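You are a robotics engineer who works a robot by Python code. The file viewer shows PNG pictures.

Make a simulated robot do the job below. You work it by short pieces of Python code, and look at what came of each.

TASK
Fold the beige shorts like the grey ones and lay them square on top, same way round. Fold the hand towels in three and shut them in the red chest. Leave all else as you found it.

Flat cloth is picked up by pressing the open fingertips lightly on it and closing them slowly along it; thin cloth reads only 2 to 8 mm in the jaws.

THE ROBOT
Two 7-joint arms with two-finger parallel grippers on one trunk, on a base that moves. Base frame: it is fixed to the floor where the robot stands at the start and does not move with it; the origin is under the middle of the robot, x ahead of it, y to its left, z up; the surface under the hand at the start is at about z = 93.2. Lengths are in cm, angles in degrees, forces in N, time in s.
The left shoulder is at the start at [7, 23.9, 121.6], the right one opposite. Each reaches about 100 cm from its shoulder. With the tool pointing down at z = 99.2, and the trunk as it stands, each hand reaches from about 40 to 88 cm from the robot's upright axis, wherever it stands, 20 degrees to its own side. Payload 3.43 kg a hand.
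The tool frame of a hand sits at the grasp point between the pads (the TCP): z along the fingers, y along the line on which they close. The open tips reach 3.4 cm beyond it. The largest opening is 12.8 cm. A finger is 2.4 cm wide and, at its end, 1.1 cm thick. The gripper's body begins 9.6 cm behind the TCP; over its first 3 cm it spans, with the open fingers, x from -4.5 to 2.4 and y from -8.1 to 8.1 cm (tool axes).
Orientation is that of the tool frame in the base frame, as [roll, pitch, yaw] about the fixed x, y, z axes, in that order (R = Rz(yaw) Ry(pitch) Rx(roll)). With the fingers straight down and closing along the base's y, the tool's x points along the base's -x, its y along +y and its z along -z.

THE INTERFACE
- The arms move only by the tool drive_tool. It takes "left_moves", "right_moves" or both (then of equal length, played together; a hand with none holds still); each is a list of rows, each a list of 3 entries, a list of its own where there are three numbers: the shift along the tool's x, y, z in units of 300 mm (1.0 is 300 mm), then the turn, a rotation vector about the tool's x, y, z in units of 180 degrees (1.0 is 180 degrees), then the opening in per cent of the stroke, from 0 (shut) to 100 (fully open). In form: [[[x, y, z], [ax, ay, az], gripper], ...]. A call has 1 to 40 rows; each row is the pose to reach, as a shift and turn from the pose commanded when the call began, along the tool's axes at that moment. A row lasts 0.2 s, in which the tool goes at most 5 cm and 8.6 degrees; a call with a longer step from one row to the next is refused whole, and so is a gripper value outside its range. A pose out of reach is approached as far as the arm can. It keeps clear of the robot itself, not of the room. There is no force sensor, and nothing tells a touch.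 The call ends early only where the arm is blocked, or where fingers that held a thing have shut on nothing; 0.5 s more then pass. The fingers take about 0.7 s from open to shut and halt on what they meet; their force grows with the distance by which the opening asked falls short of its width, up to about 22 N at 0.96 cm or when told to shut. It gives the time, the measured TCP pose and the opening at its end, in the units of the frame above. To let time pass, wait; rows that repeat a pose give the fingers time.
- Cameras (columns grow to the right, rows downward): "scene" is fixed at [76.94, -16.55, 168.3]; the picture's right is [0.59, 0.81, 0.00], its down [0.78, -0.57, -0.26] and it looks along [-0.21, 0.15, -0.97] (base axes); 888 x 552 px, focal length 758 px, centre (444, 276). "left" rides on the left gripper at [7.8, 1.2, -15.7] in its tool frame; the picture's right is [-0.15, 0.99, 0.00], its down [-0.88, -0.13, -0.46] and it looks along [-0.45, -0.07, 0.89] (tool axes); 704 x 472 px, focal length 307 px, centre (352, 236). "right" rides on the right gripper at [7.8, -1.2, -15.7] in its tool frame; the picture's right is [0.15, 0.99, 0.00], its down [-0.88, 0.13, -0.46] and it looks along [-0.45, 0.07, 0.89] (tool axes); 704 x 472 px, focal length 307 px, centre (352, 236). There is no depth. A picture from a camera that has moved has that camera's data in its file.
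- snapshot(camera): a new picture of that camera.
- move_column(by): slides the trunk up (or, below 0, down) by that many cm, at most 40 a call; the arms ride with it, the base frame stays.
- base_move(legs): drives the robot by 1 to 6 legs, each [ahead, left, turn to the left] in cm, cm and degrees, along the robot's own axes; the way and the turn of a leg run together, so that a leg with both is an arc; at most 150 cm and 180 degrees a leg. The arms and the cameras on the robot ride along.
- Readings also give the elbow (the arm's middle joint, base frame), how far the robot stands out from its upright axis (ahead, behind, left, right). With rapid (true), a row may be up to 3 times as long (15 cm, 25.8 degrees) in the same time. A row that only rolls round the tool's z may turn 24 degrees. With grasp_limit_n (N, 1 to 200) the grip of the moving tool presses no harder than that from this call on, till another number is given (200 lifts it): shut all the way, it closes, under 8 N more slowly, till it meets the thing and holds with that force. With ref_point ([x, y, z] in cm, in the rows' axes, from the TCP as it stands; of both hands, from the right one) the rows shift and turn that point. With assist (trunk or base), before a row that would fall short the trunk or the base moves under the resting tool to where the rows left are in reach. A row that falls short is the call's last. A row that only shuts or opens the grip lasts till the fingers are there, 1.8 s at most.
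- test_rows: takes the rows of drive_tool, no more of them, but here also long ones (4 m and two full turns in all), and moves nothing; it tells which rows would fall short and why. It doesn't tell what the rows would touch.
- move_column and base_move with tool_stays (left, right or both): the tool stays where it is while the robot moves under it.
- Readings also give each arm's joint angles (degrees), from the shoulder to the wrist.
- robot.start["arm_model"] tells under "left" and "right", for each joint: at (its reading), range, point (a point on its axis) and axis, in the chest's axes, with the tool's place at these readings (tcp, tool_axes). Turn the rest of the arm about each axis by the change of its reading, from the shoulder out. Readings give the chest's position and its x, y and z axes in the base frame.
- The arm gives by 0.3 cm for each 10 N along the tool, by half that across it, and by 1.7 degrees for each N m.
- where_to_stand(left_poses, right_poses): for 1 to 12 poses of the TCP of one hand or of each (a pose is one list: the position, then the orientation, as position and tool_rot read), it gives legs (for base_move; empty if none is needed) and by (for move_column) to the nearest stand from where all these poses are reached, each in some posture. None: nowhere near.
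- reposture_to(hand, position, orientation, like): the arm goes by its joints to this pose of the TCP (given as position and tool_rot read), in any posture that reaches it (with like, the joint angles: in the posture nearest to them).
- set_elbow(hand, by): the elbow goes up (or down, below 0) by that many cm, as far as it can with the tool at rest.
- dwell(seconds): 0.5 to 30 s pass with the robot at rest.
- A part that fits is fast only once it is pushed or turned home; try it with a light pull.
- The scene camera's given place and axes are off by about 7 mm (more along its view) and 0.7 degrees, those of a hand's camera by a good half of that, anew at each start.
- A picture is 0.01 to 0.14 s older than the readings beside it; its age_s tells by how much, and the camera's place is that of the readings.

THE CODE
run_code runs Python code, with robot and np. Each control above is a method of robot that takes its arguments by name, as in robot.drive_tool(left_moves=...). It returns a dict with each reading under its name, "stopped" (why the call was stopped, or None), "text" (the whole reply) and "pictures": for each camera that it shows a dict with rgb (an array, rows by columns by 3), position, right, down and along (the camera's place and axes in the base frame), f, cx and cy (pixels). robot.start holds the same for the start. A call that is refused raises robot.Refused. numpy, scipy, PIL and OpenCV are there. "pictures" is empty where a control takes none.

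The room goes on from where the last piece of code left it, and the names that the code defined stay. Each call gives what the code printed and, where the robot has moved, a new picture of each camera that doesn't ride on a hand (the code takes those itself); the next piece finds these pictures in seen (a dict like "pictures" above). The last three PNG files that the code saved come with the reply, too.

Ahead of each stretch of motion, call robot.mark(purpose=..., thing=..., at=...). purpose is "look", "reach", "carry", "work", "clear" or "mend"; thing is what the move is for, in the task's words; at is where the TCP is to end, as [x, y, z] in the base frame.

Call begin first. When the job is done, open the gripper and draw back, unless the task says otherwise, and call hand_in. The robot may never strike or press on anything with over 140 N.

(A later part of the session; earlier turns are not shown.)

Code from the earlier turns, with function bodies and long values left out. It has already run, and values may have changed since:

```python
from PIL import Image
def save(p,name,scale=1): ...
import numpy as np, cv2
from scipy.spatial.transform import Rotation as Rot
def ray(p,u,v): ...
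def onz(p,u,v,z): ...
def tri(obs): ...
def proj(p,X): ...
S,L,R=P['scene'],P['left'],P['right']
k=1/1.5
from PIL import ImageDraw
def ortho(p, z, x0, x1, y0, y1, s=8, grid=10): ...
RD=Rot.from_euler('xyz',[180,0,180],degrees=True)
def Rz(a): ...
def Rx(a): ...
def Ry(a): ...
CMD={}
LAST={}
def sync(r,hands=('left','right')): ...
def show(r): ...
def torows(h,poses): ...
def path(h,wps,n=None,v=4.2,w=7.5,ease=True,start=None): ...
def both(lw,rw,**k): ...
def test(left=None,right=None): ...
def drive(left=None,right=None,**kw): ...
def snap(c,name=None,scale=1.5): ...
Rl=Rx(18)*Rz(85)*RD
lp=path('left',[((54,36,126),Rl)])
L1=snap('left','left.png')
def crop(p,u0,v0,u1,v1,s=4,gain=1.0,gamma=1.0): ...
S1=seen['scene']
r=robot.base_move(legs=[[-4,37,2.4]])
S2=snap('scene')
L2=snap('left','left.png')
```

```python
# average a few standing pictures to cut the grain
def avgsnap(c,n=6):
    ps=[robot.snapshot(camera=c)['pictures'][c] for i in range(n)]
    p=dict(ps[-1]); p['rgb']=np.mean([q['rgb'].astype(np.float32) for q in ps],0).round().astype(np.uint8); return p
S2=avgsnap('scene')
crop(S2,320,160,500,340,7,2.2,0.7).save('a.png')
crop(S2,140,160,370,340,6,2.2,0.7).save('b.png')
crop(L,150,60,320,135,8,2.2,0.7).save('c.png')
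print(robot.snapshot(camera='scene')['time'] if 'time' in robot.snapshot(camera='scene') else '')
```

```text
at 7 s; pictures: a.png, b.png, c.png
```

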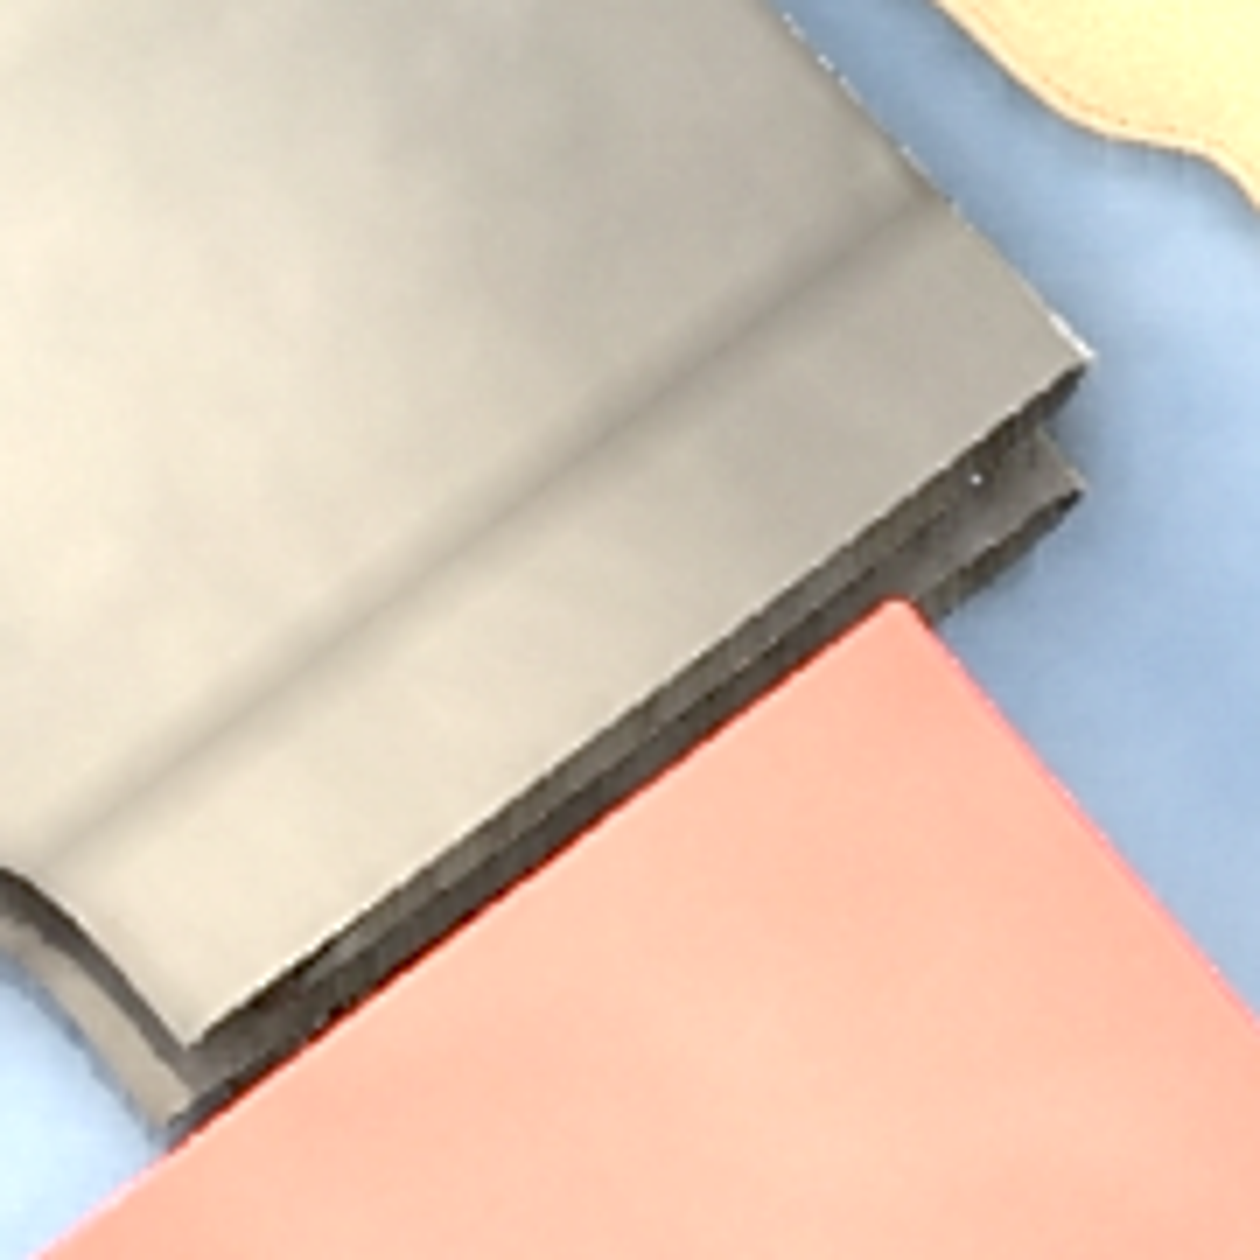

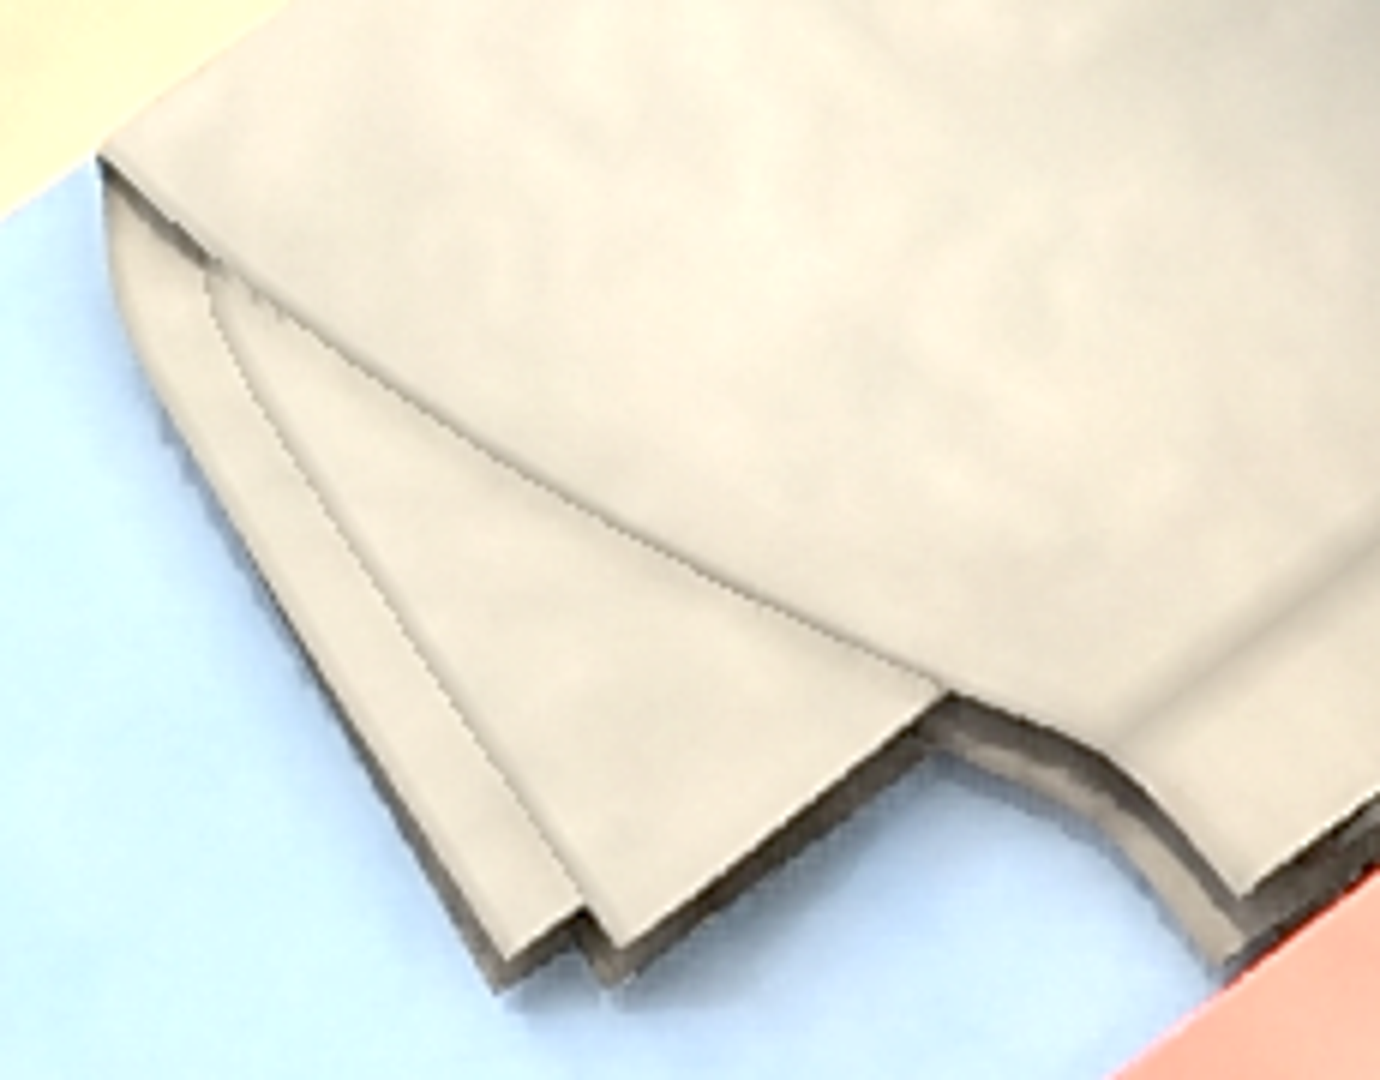

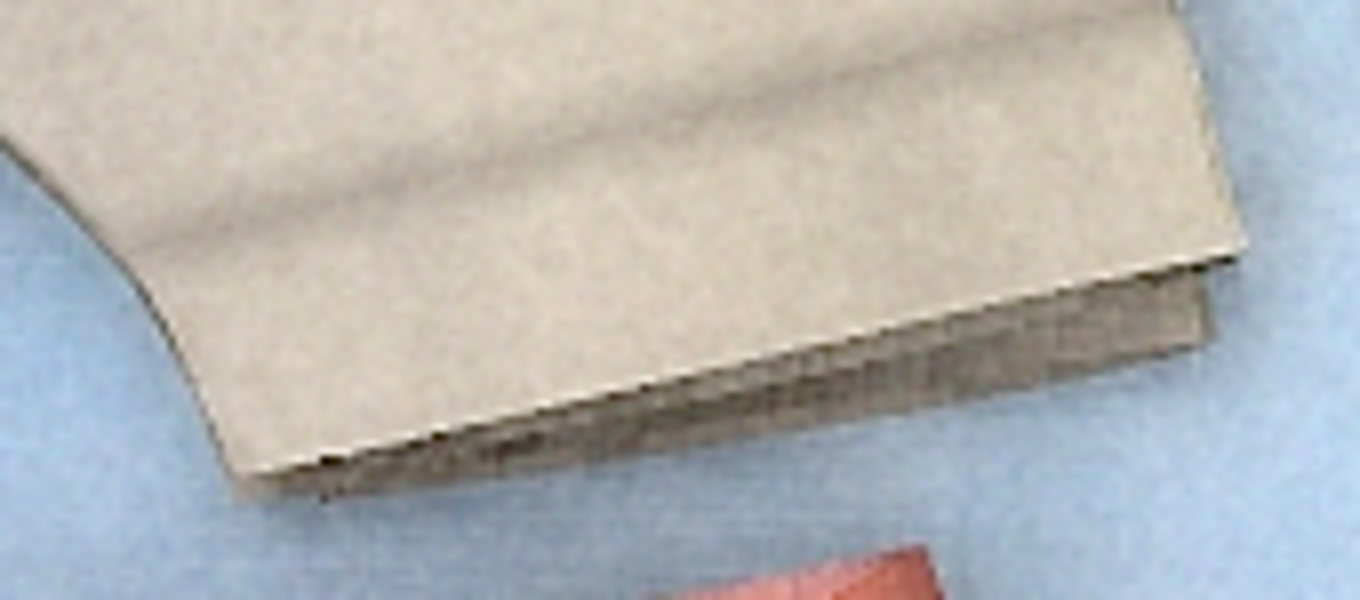

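```python
TH=2.4
def ori(yaw,tx=0,ty=0):
    # yaw about z (room-aligned), then lean: tx>0 fingers point ahead (+x), ty>0 fingers point left (+y)
    return Rz(TH)*Rx(ty)*Ry(-tx)*Rz(yaw)*RD
lw=[((37,60,102),ori(90),60)]
rw=[((41,19,95),ori(-90,0,-25),100)]
lp,rp=both(lw,rw); print(len(lp))
r=test(lp,rp)
if r.get('every row is in reach') is not None or 'every row is in reach' in r['text']:
    robot.mark(purpose='reach',thing='beige shorts, hem of the right leg',at=[41,19,95])
    drive(lp,rp)
    R3=snap('right','right.png',2); L3=snap('left','left.png')
```

```text
15
every row is in reach
t 10.8 stopped None base [-4.63, 36.76, 3.3] chest [-4.42, 36.81, 121.66] out [53.0, 30.0, 61.0, 50.0]
  left [36.88, 59.97, 102.08] [179.9, 0.0, -87.7] w 7.72 elb [28.0, 91.1, 135.9] q [118.9, 45.6, -117.6, 135.7, -80.1, 71.8, -7.1]
  right [40.9, 18.91, 95.04] [179.9, 25.0, 92.6] w 12.79 elb [42.7, -3.4, 126.7] q [99.0, 29.9, -110.1, 128.3, -90.3, 97.8, 7.8]
at 11 s; pictures: scene, right.png, left.png
```

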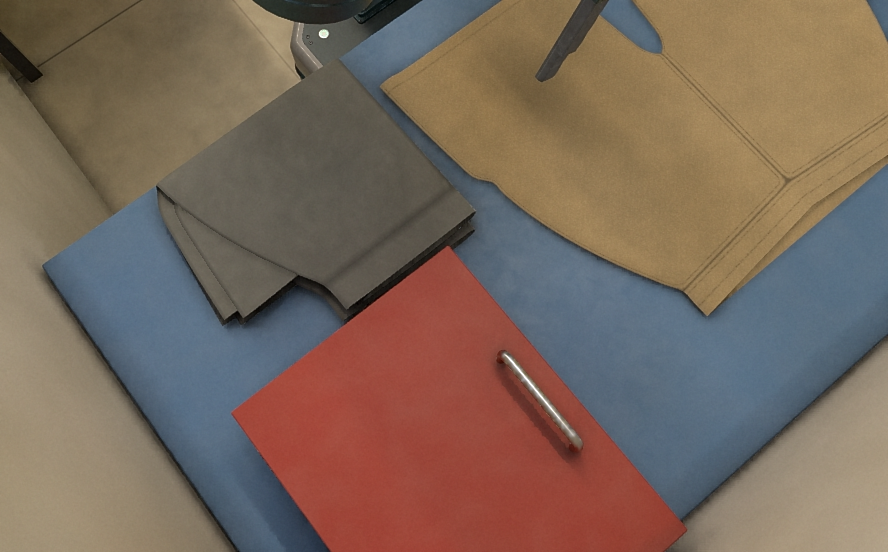

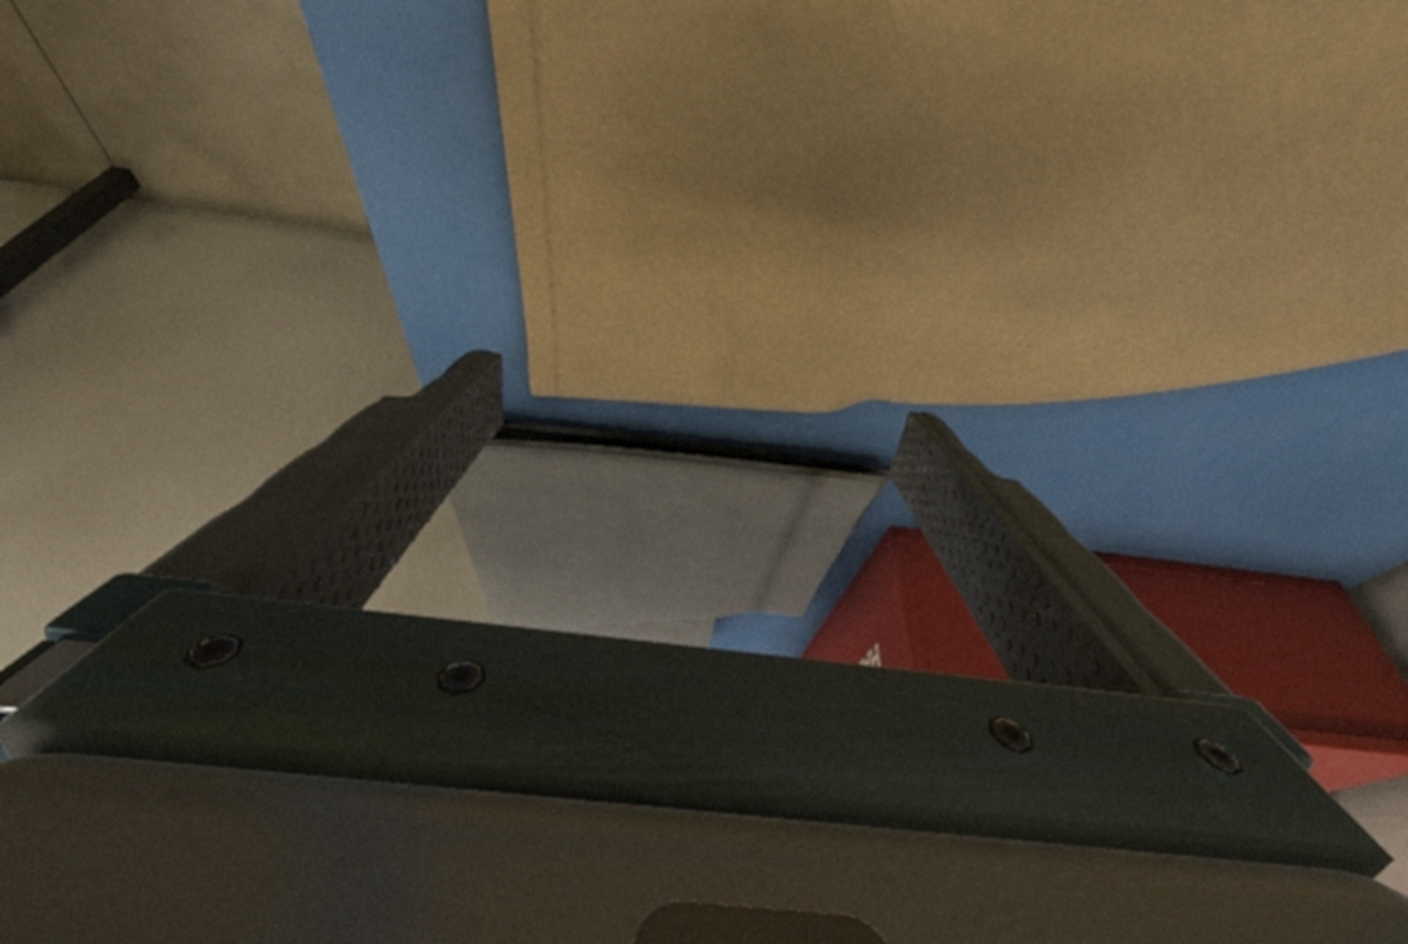

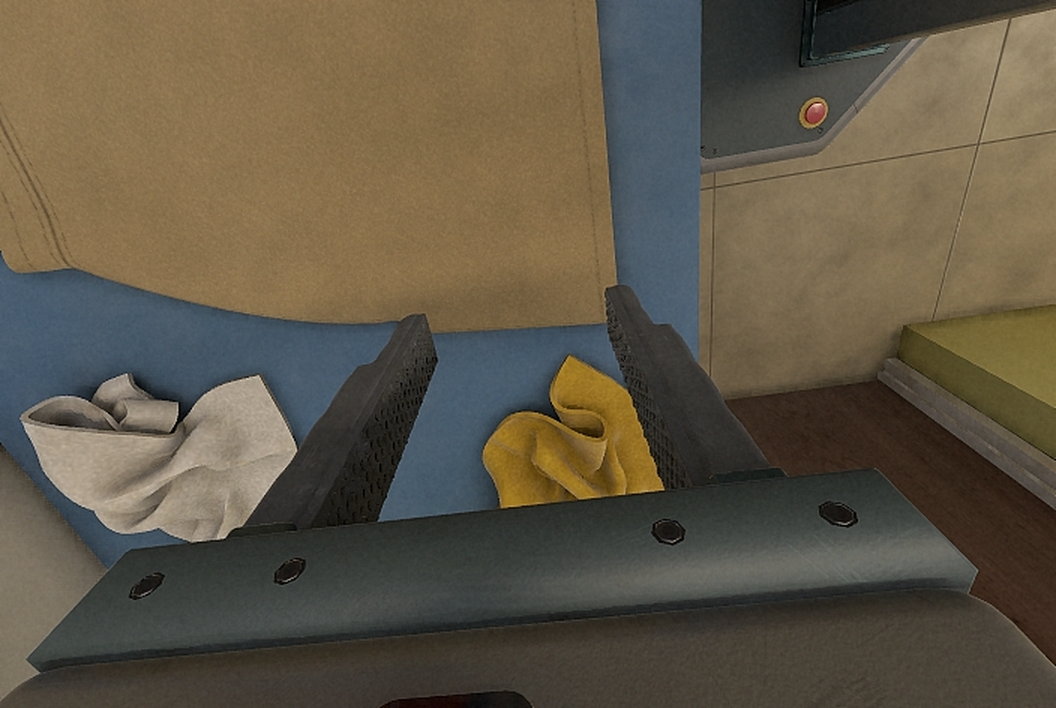

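```python
R3=avgsnap('right',8)
crop(R3,220,185,470,330,5.5,2.6,0.7).rotate(180).save('a.png')
crop(L,85,128,240,180,8,2.0,0.8).rotate(180).save('b.png')
print('beige hem corner',tri([(S2,381,87),(R3,266,197.5)]))
print('beige step',tri([(S2,494,183),(R3,436,200.5)]))
print('grey top waist L',tri([(S2,320+1095/7,160+357/7),(L,150+1247/8,60+247/8)]))
print('grey low waist L',tri([(S2,320+1085/7,160+487/7),(L,150+1210/8,60+343/8)]))
print('grey top waist R',tri([(S2,320+187/7,160+1045/7),(L,150+243/8,60+478/8),(R3,403,307)]))
print('grey upper hem',tri([(S2,140+622/6,160+945/6),(L,30+270/4,338/4)]))
print('grey lower hem',tri([(S2,140+507/6,160+960/6),(L,30+200/4,305/4)]))
print('left waist corner',tri([(L,978/1.5,293/1.5),(L1,378/1.5,279/1.5)]))
print('left hem corner',tri([(L1,712/1.5,257/1.5)]+[(L3,620/1.5,323/1.5)]))
print('white corner',tri([(L1,500/1.5,313/1.5),(L2,333/1.5,34/1.5),(L3,260/1.5,374/1.5)]))
```

```text
beige hem corner (array([32.55,  5.58, 80.99]), [0.36, 0.36])
beige step (array([51.67,  9.33, 80.61]), [0.21, 0.21])
grey top waist L (array([54.2 ,  4.55, 83.85]), [0.21, 0.21])
grey low waist L (array([55.65,  3.35, 82.53]), [0.18, 0.18])
grey top waist R (array([ 55.02, -14.56,  82.81]), [0.23, 0.36, 0.23])
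grey upper hem (array([ 48.92, -24.42,  83.22]), [0.08, 0.08])
grey lower hem (array([ 47.68, -26.41,  82.98]), [0.04, 0.04])
left waist corner (array([78.21, 58.46, 81.94]), [0.04, 0.04])
left hem corner (array([29.63, 68.82, 80.76]), [0.15, 0.15])
white corner (array([63.21, 70.59, 80.48]), [0.06, 0.15, 0.13])
at 11 s; pictures: a.png, b.png
```

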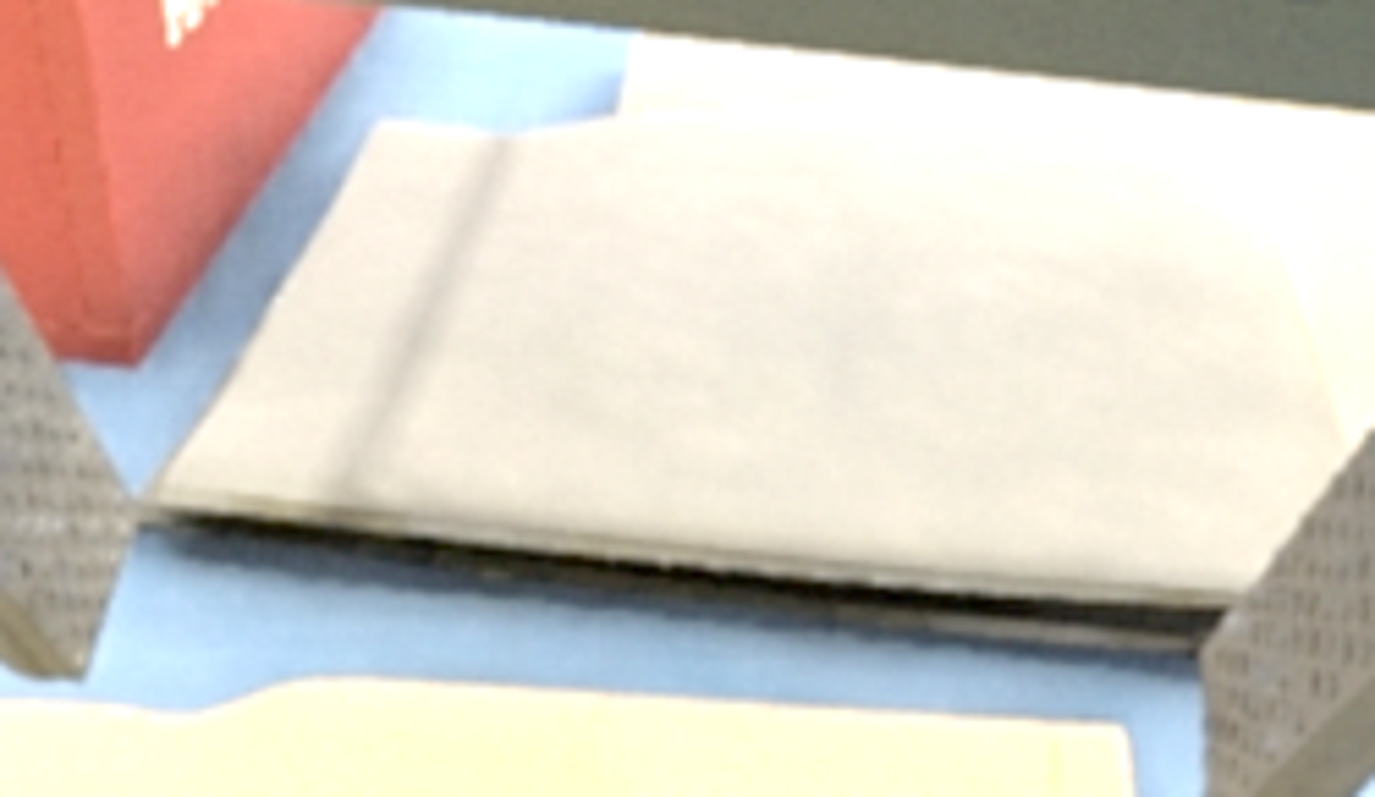

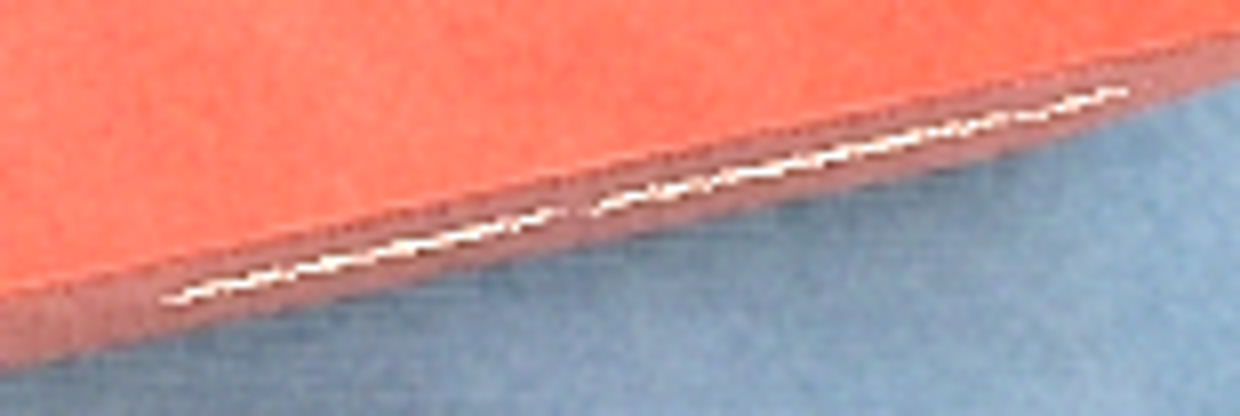

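```python
EX=Rz(TH).apply([1,0,0]); EY=Rz(TH).apply([0,1,0]); EZ=np.array([0,0,1.])
def tcp(tip,Rr): return np.array(tip,float)-Rr.apply([0,0,3.4])
def tipof(h,r=None):
    r=r or LAST
    return np.array(r[h+'_position'])+Rot.from_euler('xyz',r[h+'_tool_rot'],degrees=True).apply([0,0,3.4])
def W(tip,Rr,g=None): return (tcp(tip,Rr),Rr,g)
ZT=80.7
oL=ori(90,0,-6); oR=ori(-90,0,6)
def tst(lw,rw):
    return test([ (np.array(a[0]),a[1],50) for a in lw],[ (np.array(a[0]),a[1],50) for a in rw])
tst([W((34,31,86),oL),W((34,31,ZT),oL),W((52,32,101),oL),W((71,32.7,ZT+1.5),ori(90,8,-6))],
    [W((35,8,86),oR),W((35,8,ZT),oR),W((53,9,101),oR),W((72,9.7,ZT+1.5),ori(-90,8,6))])
tst([W((34,66,86),oL),W((32,66,ZT),oL),W((50,67,101),oL),W((69.5,68,ZT+1.5),ori(90,8,-6))],
    [W((35,43,86),oR),W((33.5,43,ZT),oR),W((51.5,44,101),oR),W((70.5,44.7,ZT+1.5),ori(-90,8,6))])
ortho(S2,81,25,85,0,66,s=16,grid=5).save('a.png')
```

```text
every row is in reach
every row is in reach
at 11 s; pictures: scene, a.png
```

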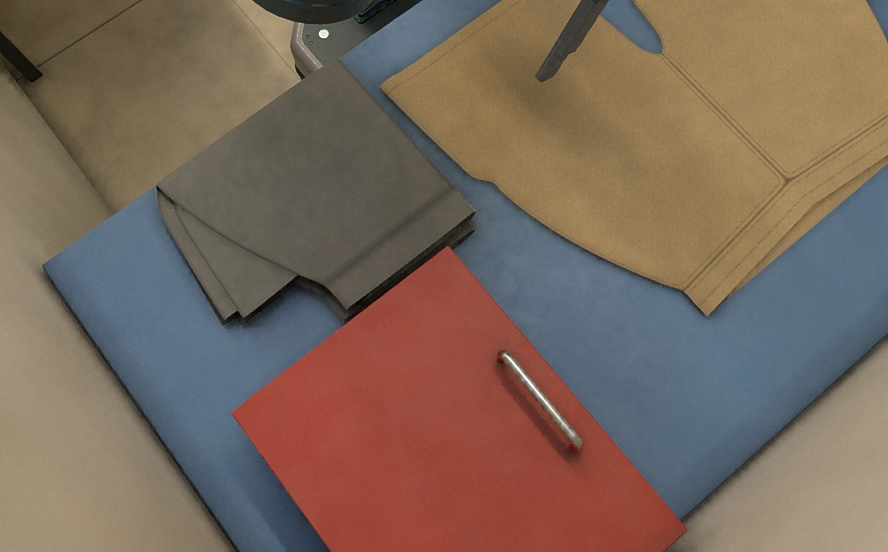

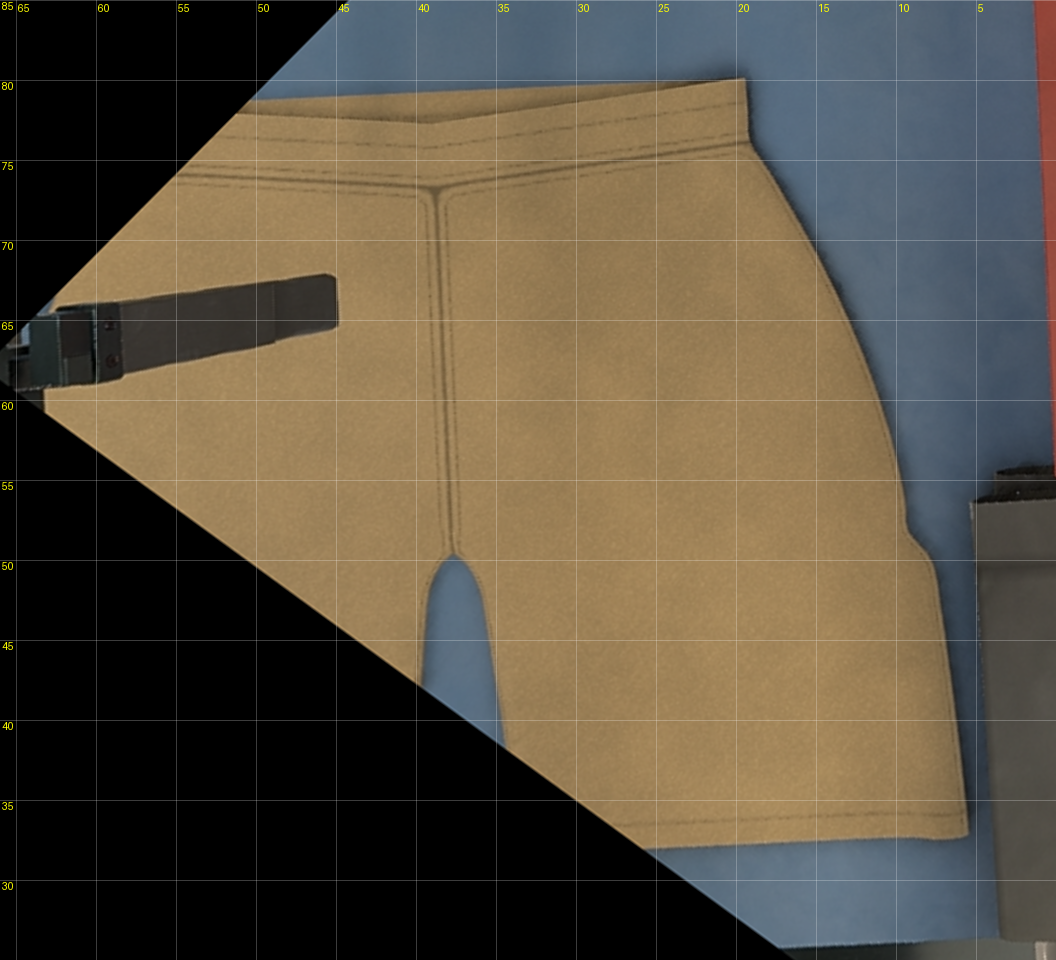

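```python
G=4.5/12.8*100
gR=np.array([35.9,8.3,ZT]); gL=np.array([34.9,31.0,ZT])
robot.mark(purpose='reach',thing='beige shorts, hem of the right leg',at=tcp(gR,oR).tolist())
lp,rp=both([W(gL+[0,10,12],oL,45),W(gL+[0,0,3.5],oL,G)],[W(gR+[1,1,8],ori(-90,0,0),55),W(gR+[0,0,3.5],oR,G)])
print(len(lp)); test(lp,rp)
drive(lp,rp)
R4=snap('right','right.png'); L4=snap('left','left.png')
```

```text
9
every row is in reach
t 14.3 stopped None base [-4.63, 36.76, 3.3] chest [-4.45, 36.54, 121.63] out [58.0, 30.0, 32.0, 70.0]
  left [34.78, 31.32, 87.69] [-179.9, -5.8, -87.6] w 4.41 elb [43.5, 62.7, 126.3] q [98.2, 3.1, -115.8, 120.6, -99.3, 58.9, 27.9]
  right [35.8, 7.89, 87.7] [179.9, -6.0, 92.5] w 4.52 elb [23.5, -24.8, 120.21] q [89.0, 69.3, -110.2, 138.1, -104.6, 70.7, -19.1]
at 14 s; pictures: scene, right.png, left.png
```

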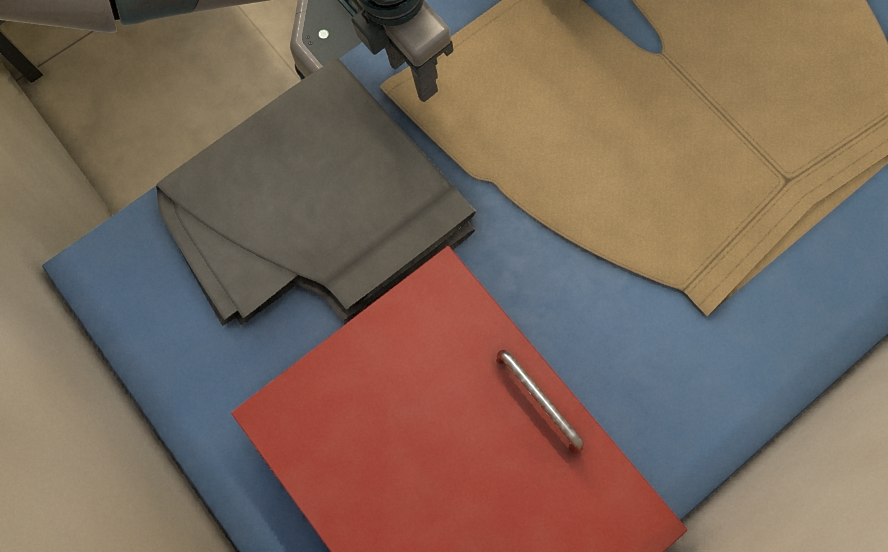

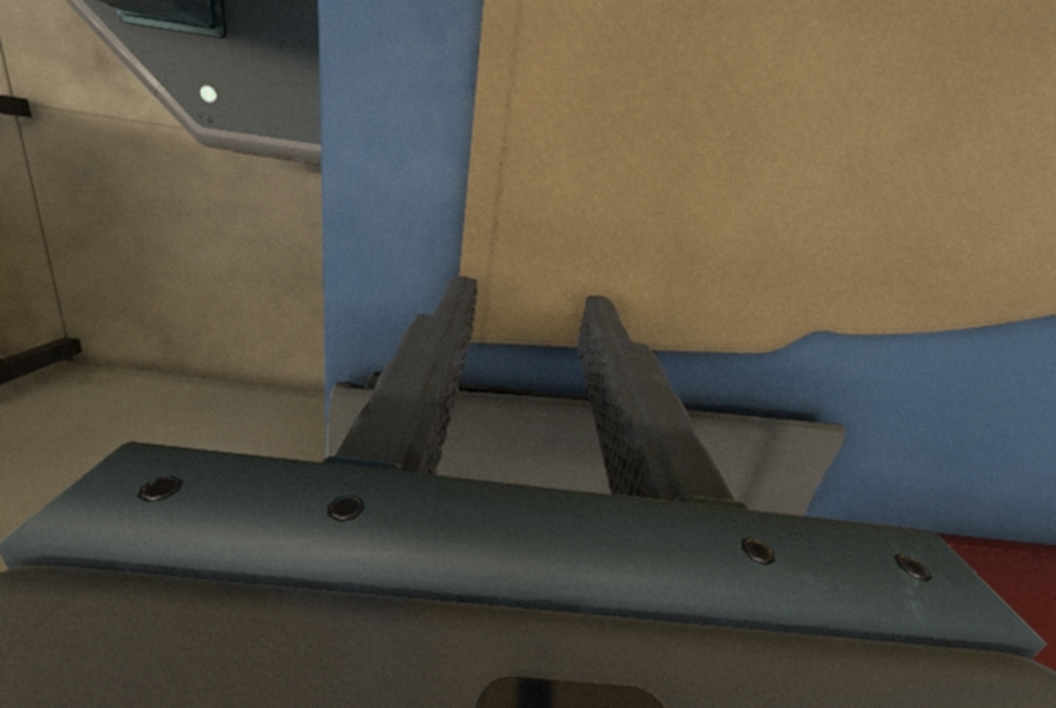

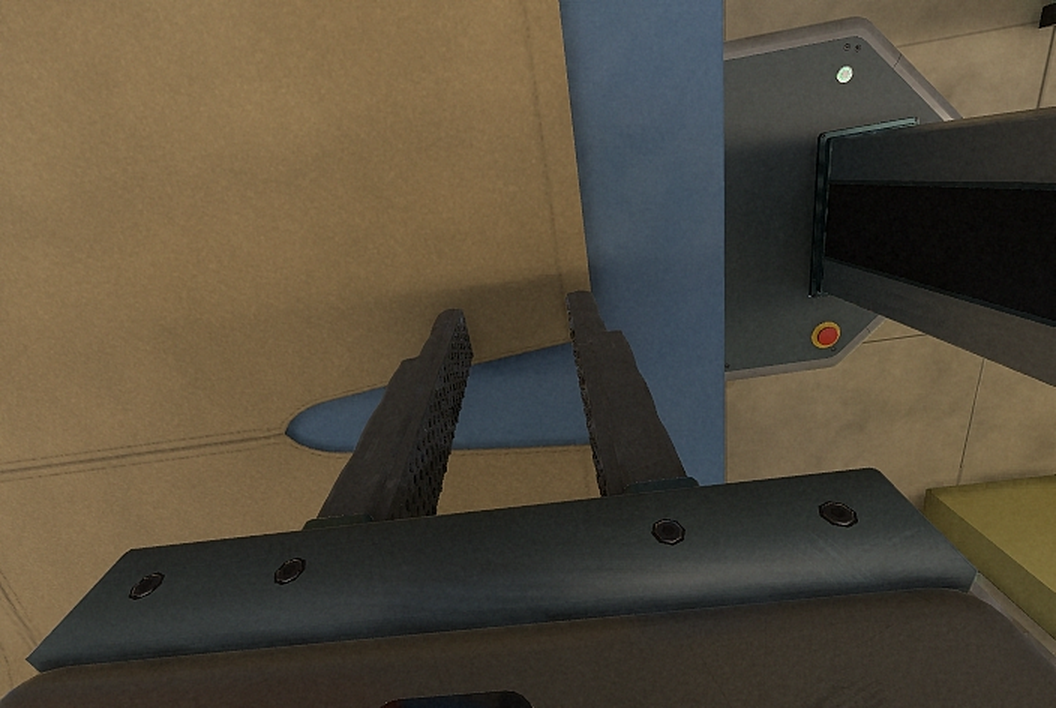

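```python
print('step',tri([(R3,436,200.5),(R4,820*k,331*k)]))
print('crotch',tri([(L,809*k,29*k),(L1,536*k,66*k),(L4,286*k,432*k)]))
print('crotch+scene',tri([(S2,661,53),(L4,286*k,432*k)]))
for u,v in [(483,3),(460,275),(500,344),(700,351)]: print('R',onz(R4,u*k,v*k,80.9))
for u,v in [(560,3),(590,288),(568,343),(475,364),(590,446)]: print('L',onz(L4,u*k,v*k,80.9))
def overlay(p,pts,s=2,box=None):
    im=Image.fromarray(p['rgb']).resize((p['rgb'].shape[1]*s,p['rgb'].shape[0]*s),Image.BICUBIC); d=ImageDraw.Draw(im)
    for X in pts:
        u,v=proj(p,X)*s; d.ellipse([u-2,v-2,u+2,v+2],outline=(255,0,0))
    return im.crop([b*s for b in box]) if box else im
def fingerpts(h,r=None,dz=0):
    r=r or LAST; Rr=Rot.from_euler('xyz',r[h+'_tool_rot'],degrees=True); w=r[h+'_gripper_width']/2
    return [np.array(r[h+'_position'])+Rr.apply([x,sg*y,3.4])+[0,0,dz] for x in(-1.2,1.2) for sg in(-1,1) for y in (w,w+1.1)]
overlay(R4,fingerpts('right'),4,(250,140,470,300)).save('a.png')
overlay(L4,fingerpts('left'),4,(250,140,470,300)).save('b.png')
```

```text
step (array([51.48,  9.35, 80.88]), [0.1, 0.1])
crotch (array([50.17, 37.85, 80.19]), [0.38, 0.17, 0.22])
crotch+scene (array([50.16, 37.99, 80.43]), [0.03, 0.03])
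R [31.61 20.24 80.9 ]
R [32.22  8.75 80.9 ]
R [34.83  5.46 80.9 ]
R [45.57  7.04 80.9 ]
L [32.25 18.73 80.9 ]
L [31.68 30.92 80.9 ]
L [33.02 33.8  80.9 ]
L [38.16 34.52 80.9 ]
L [32.21 40.32 80.9 ]
at 14 s; pictures: a.png, b.png
```

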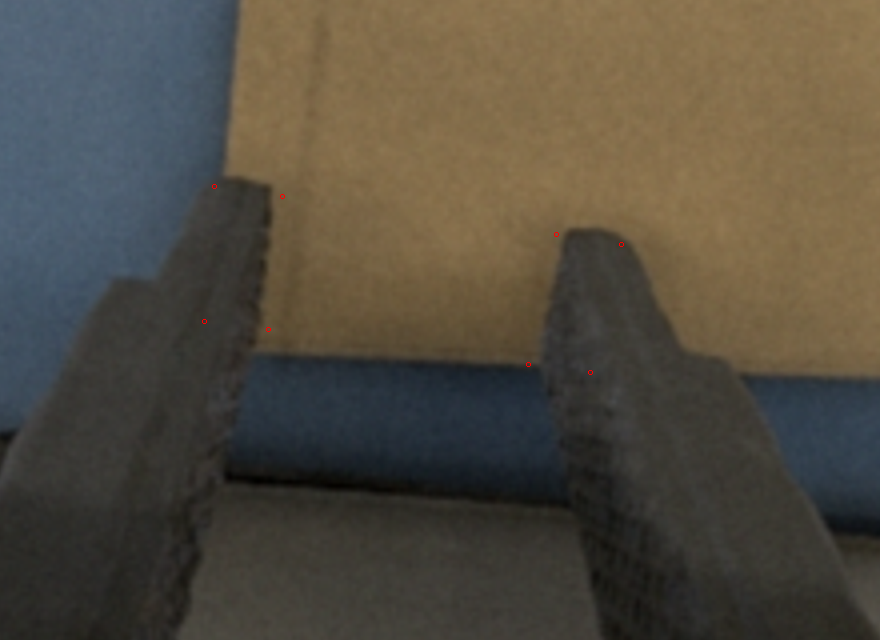

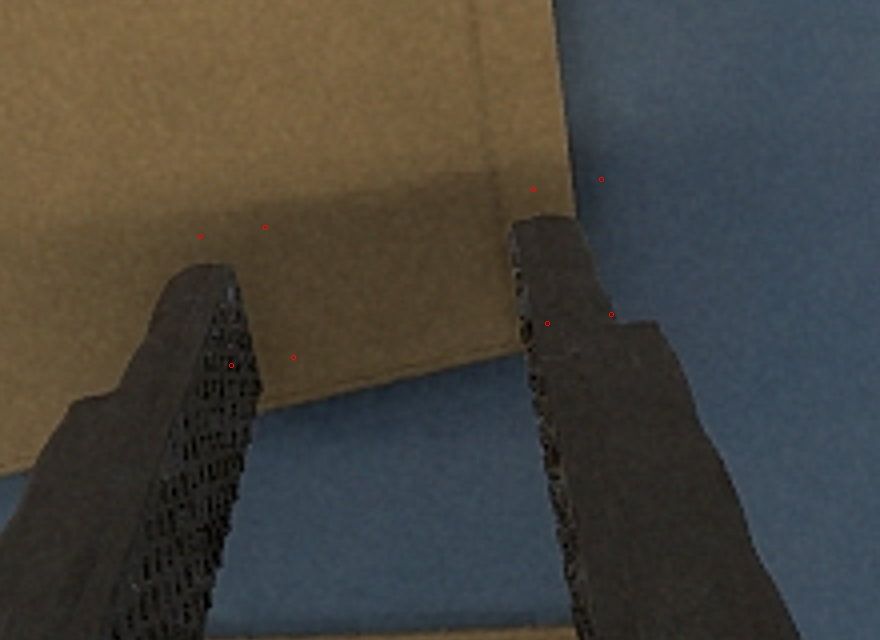

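```python
gR=np.array([35.6,8.0,80.4]); gL=np.array([34.8,31.4,80.4])
def err():
    for h in ('left','right'): print(h,'meas-cmd',np.array(LAST[h+'_position'])-CMD[h][0],'tip',tipof(h))
err()
lp,rp=both([W(gL,oL,G)],[W(gR,oR,G)],v=1.2)
drive(lp,rp); err()
R5=snap('right'); L5=snap('left')
crop(R5,230,120,490,300,4,1.5).save('a.png');crop(L5,230,120,490,300,4,1.5).save('b.png')
```

```text
left meas-cmd [-0.11 -0.04  0.11] tip [34.8  30.98 84.31]
right meas-cmd [-0.11 -0.05  0.12] tip [35.79  8.25 84.32]
t 15.7 stopped None base [-4.63, 36.76, 3.3] chest [-4.45, 36.54, 121.57] out [58.0, 30.0, 31.0, 70.0]
  left [34.69, 31.71, 83.86] [-179.9, -5.9, -87.6] w 4.41 elb [43.7, 62.5, 123.6] q [94.7, 2.7, -119.1, 119.3, -104.2, 57.4, 29.0]
  right [35.5, 7.6, 83.89] [179.9, -6.0, 92.5] w 4.52 elb [23.8, -24.5, 118.9] q [85.7, 68.4, -113.7, 136.2, -110.2, 66.7, -18.5]
left meas-cmd [-0.1  -0.05  0.08] tip [34.71 31.36 80.48]
right meas-cmd [-0.11 -0.04  0.11] tip [35.49  7.96 80.51]
at 16 s; pictures: scene, a.png, b.png
```

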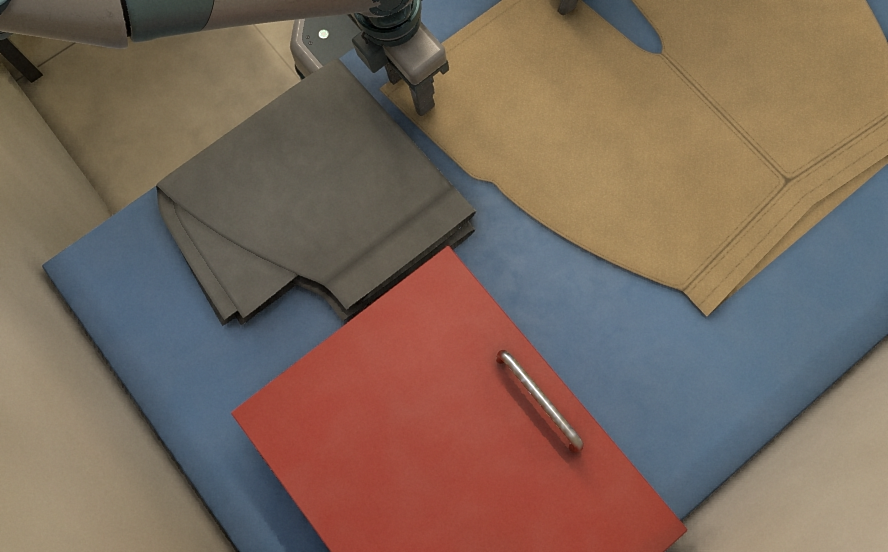

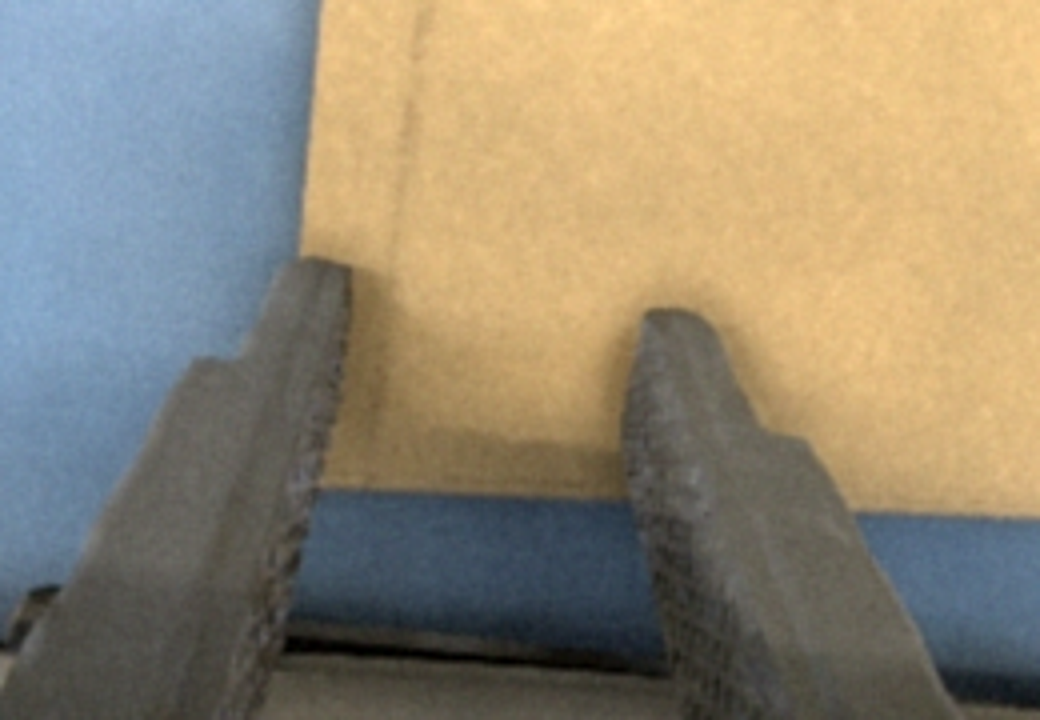

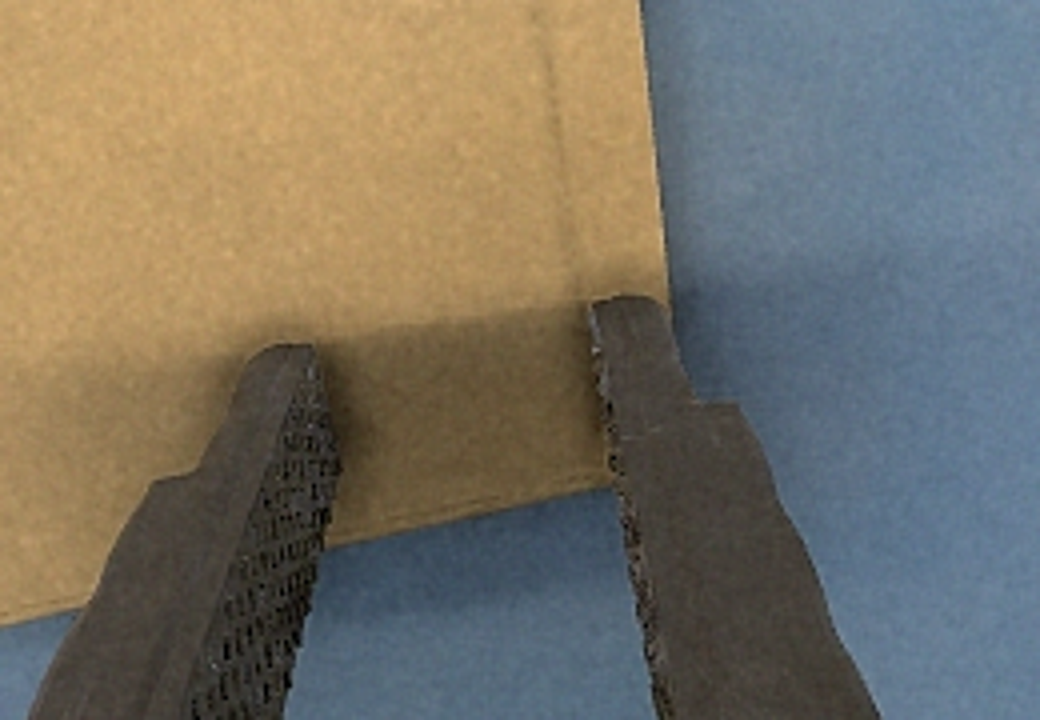

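```python
gR[2]=80.0; gL[2]=80.0
drive([W(gL,oL,G)],[W(gR,oR,G)]); err()
R5=snap('right'); L5=snap('left')
crop(R5,230,120,490,300,4,1.5).save('a.png');crop(L5,230,120,490,300,4,1.5).save('b.png')
```

```text
t 16.1 stopped None base [-4.63, 36.76, 3.3] chest [-4.51, 36.57, 121.59] out [57.0, 30.0, 31.0, 70.0]
  left [34.68, 31.69, 83.75] [-179.9, -5.9, -87.6] w 4.41 elb [43.7, 62.5, 123.4] q [94.5, 2.7, -119.2, 119.1, -104.3, 57.4, 28.9]
  right [35.51, 7.6, 83.76] [179.9, -6.0, 92.5] w 4.52 elb [23.9, -24.5, 118.8] q [85.4, 68.3, -113.7, 136.0, -110.4, 66.6, -18.5]
left meas-cmd [-0.11 -0.07  0.37] tip [34.7  31.34 80.37]
right meas-cmd [-0.1  -0.04  0.38] tip [35.5   7.96 80.38]
at 16 s; pictures: scene, a.png, b.png
```

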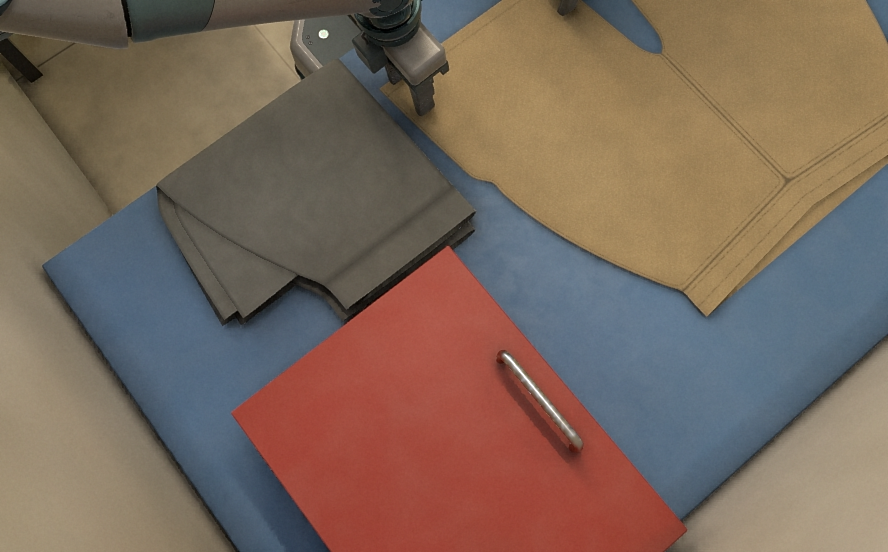

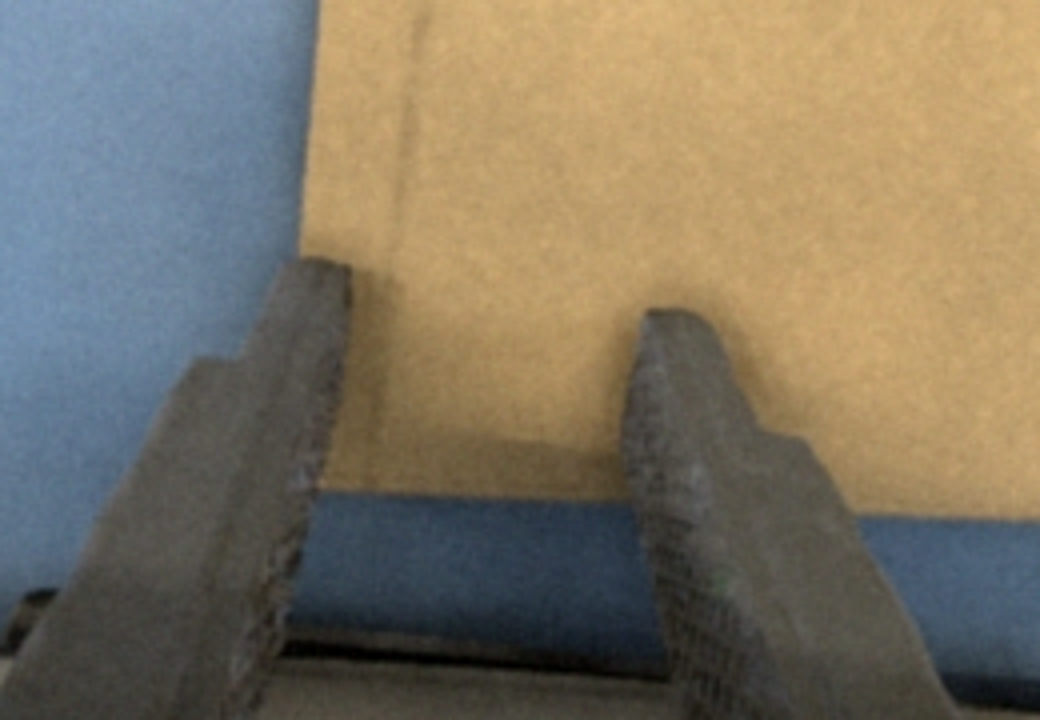

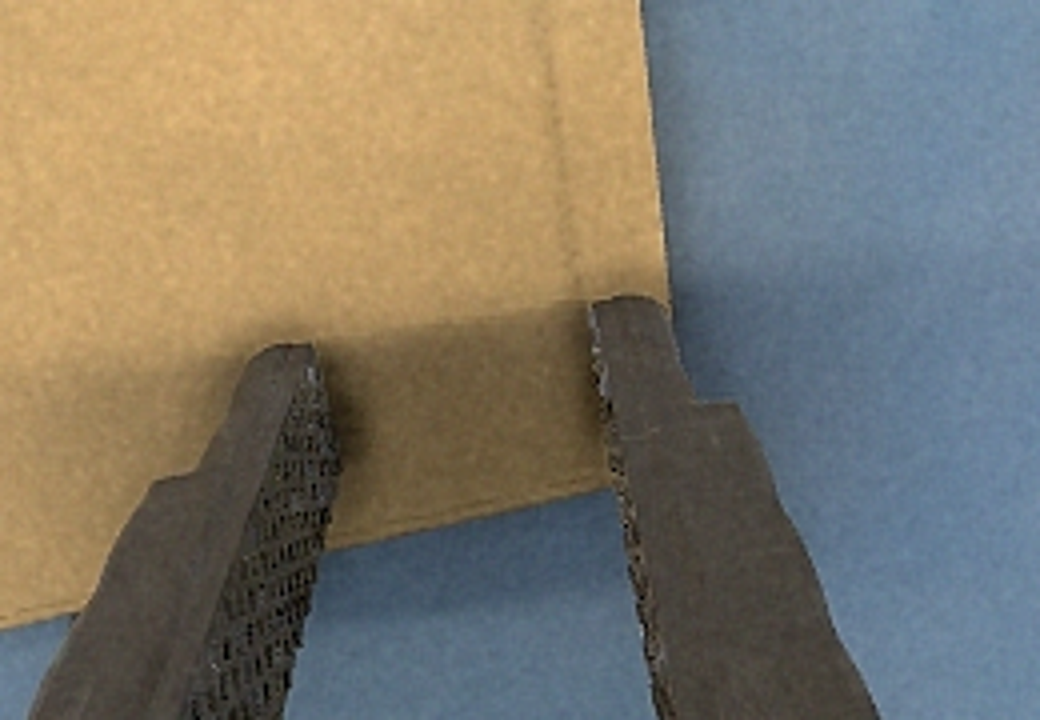

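```python
def pinch_rows(tip,Rr,w0,shift=None,steps=7):
    ws=np.linspace(w0,0,steps+1)[1:]
    shift=np.zeros(3) if shift is None else np.array(shift,float)
    out=[W(np.array(tip)+shift*(1-w/w0),Rr,w/12.8*100) for w in ws]
    return out+[out[-1]]*2
gR[2]=80.08; gL[2]=80.08
robot.mark(purpose='work',thing='beige shorts: pinch the hem and fold the right leg up',at=tcp(gR,oR).tolist())
drive(pinch_rows(gL,oL,4.5,EX*2.0),pinch_rows(gR,oR,4.5,EX*2.0)); err()
R5=snap('right'); L5=snap('left')
crop(R5,230,120,490,300,4,1.5).save('a.png');crop(L5,230,120,490,300,4,1.5).save('b.png')
```

```text
t 18.1 stopped None base [-4.63, 36.76, 3.3] chest [-4.55, 36.58, 121.56] out [57.0, 30.0, 32.0, 70.0]
  left [36.6, 31.75, 83.78] [179.6, -6.1, -87.7] w 0.55 elb [43.7, 63.2, 123.4] q [94.6, 3.7, -118.9, 116.2, -101.7, 56.7, 24.1]
  right [37.39, 7.82, 83.79] [-179.8, -6.2, 92.6] w 0.47 elb [24.9, -23.9, 118.9] q [85.7, 66.9, -112.7, 132.8, -107.7, 66.3, -20.9]
left meas-cmd [-0.18 -0.09  0.32] tip [36.59 31.39 80.4 ]
right meas-cmd [-0.22  0.09  0.33] tip [37.36  8.19 80.41]
at 18 s; pictures: scene, a.png, b.png
```

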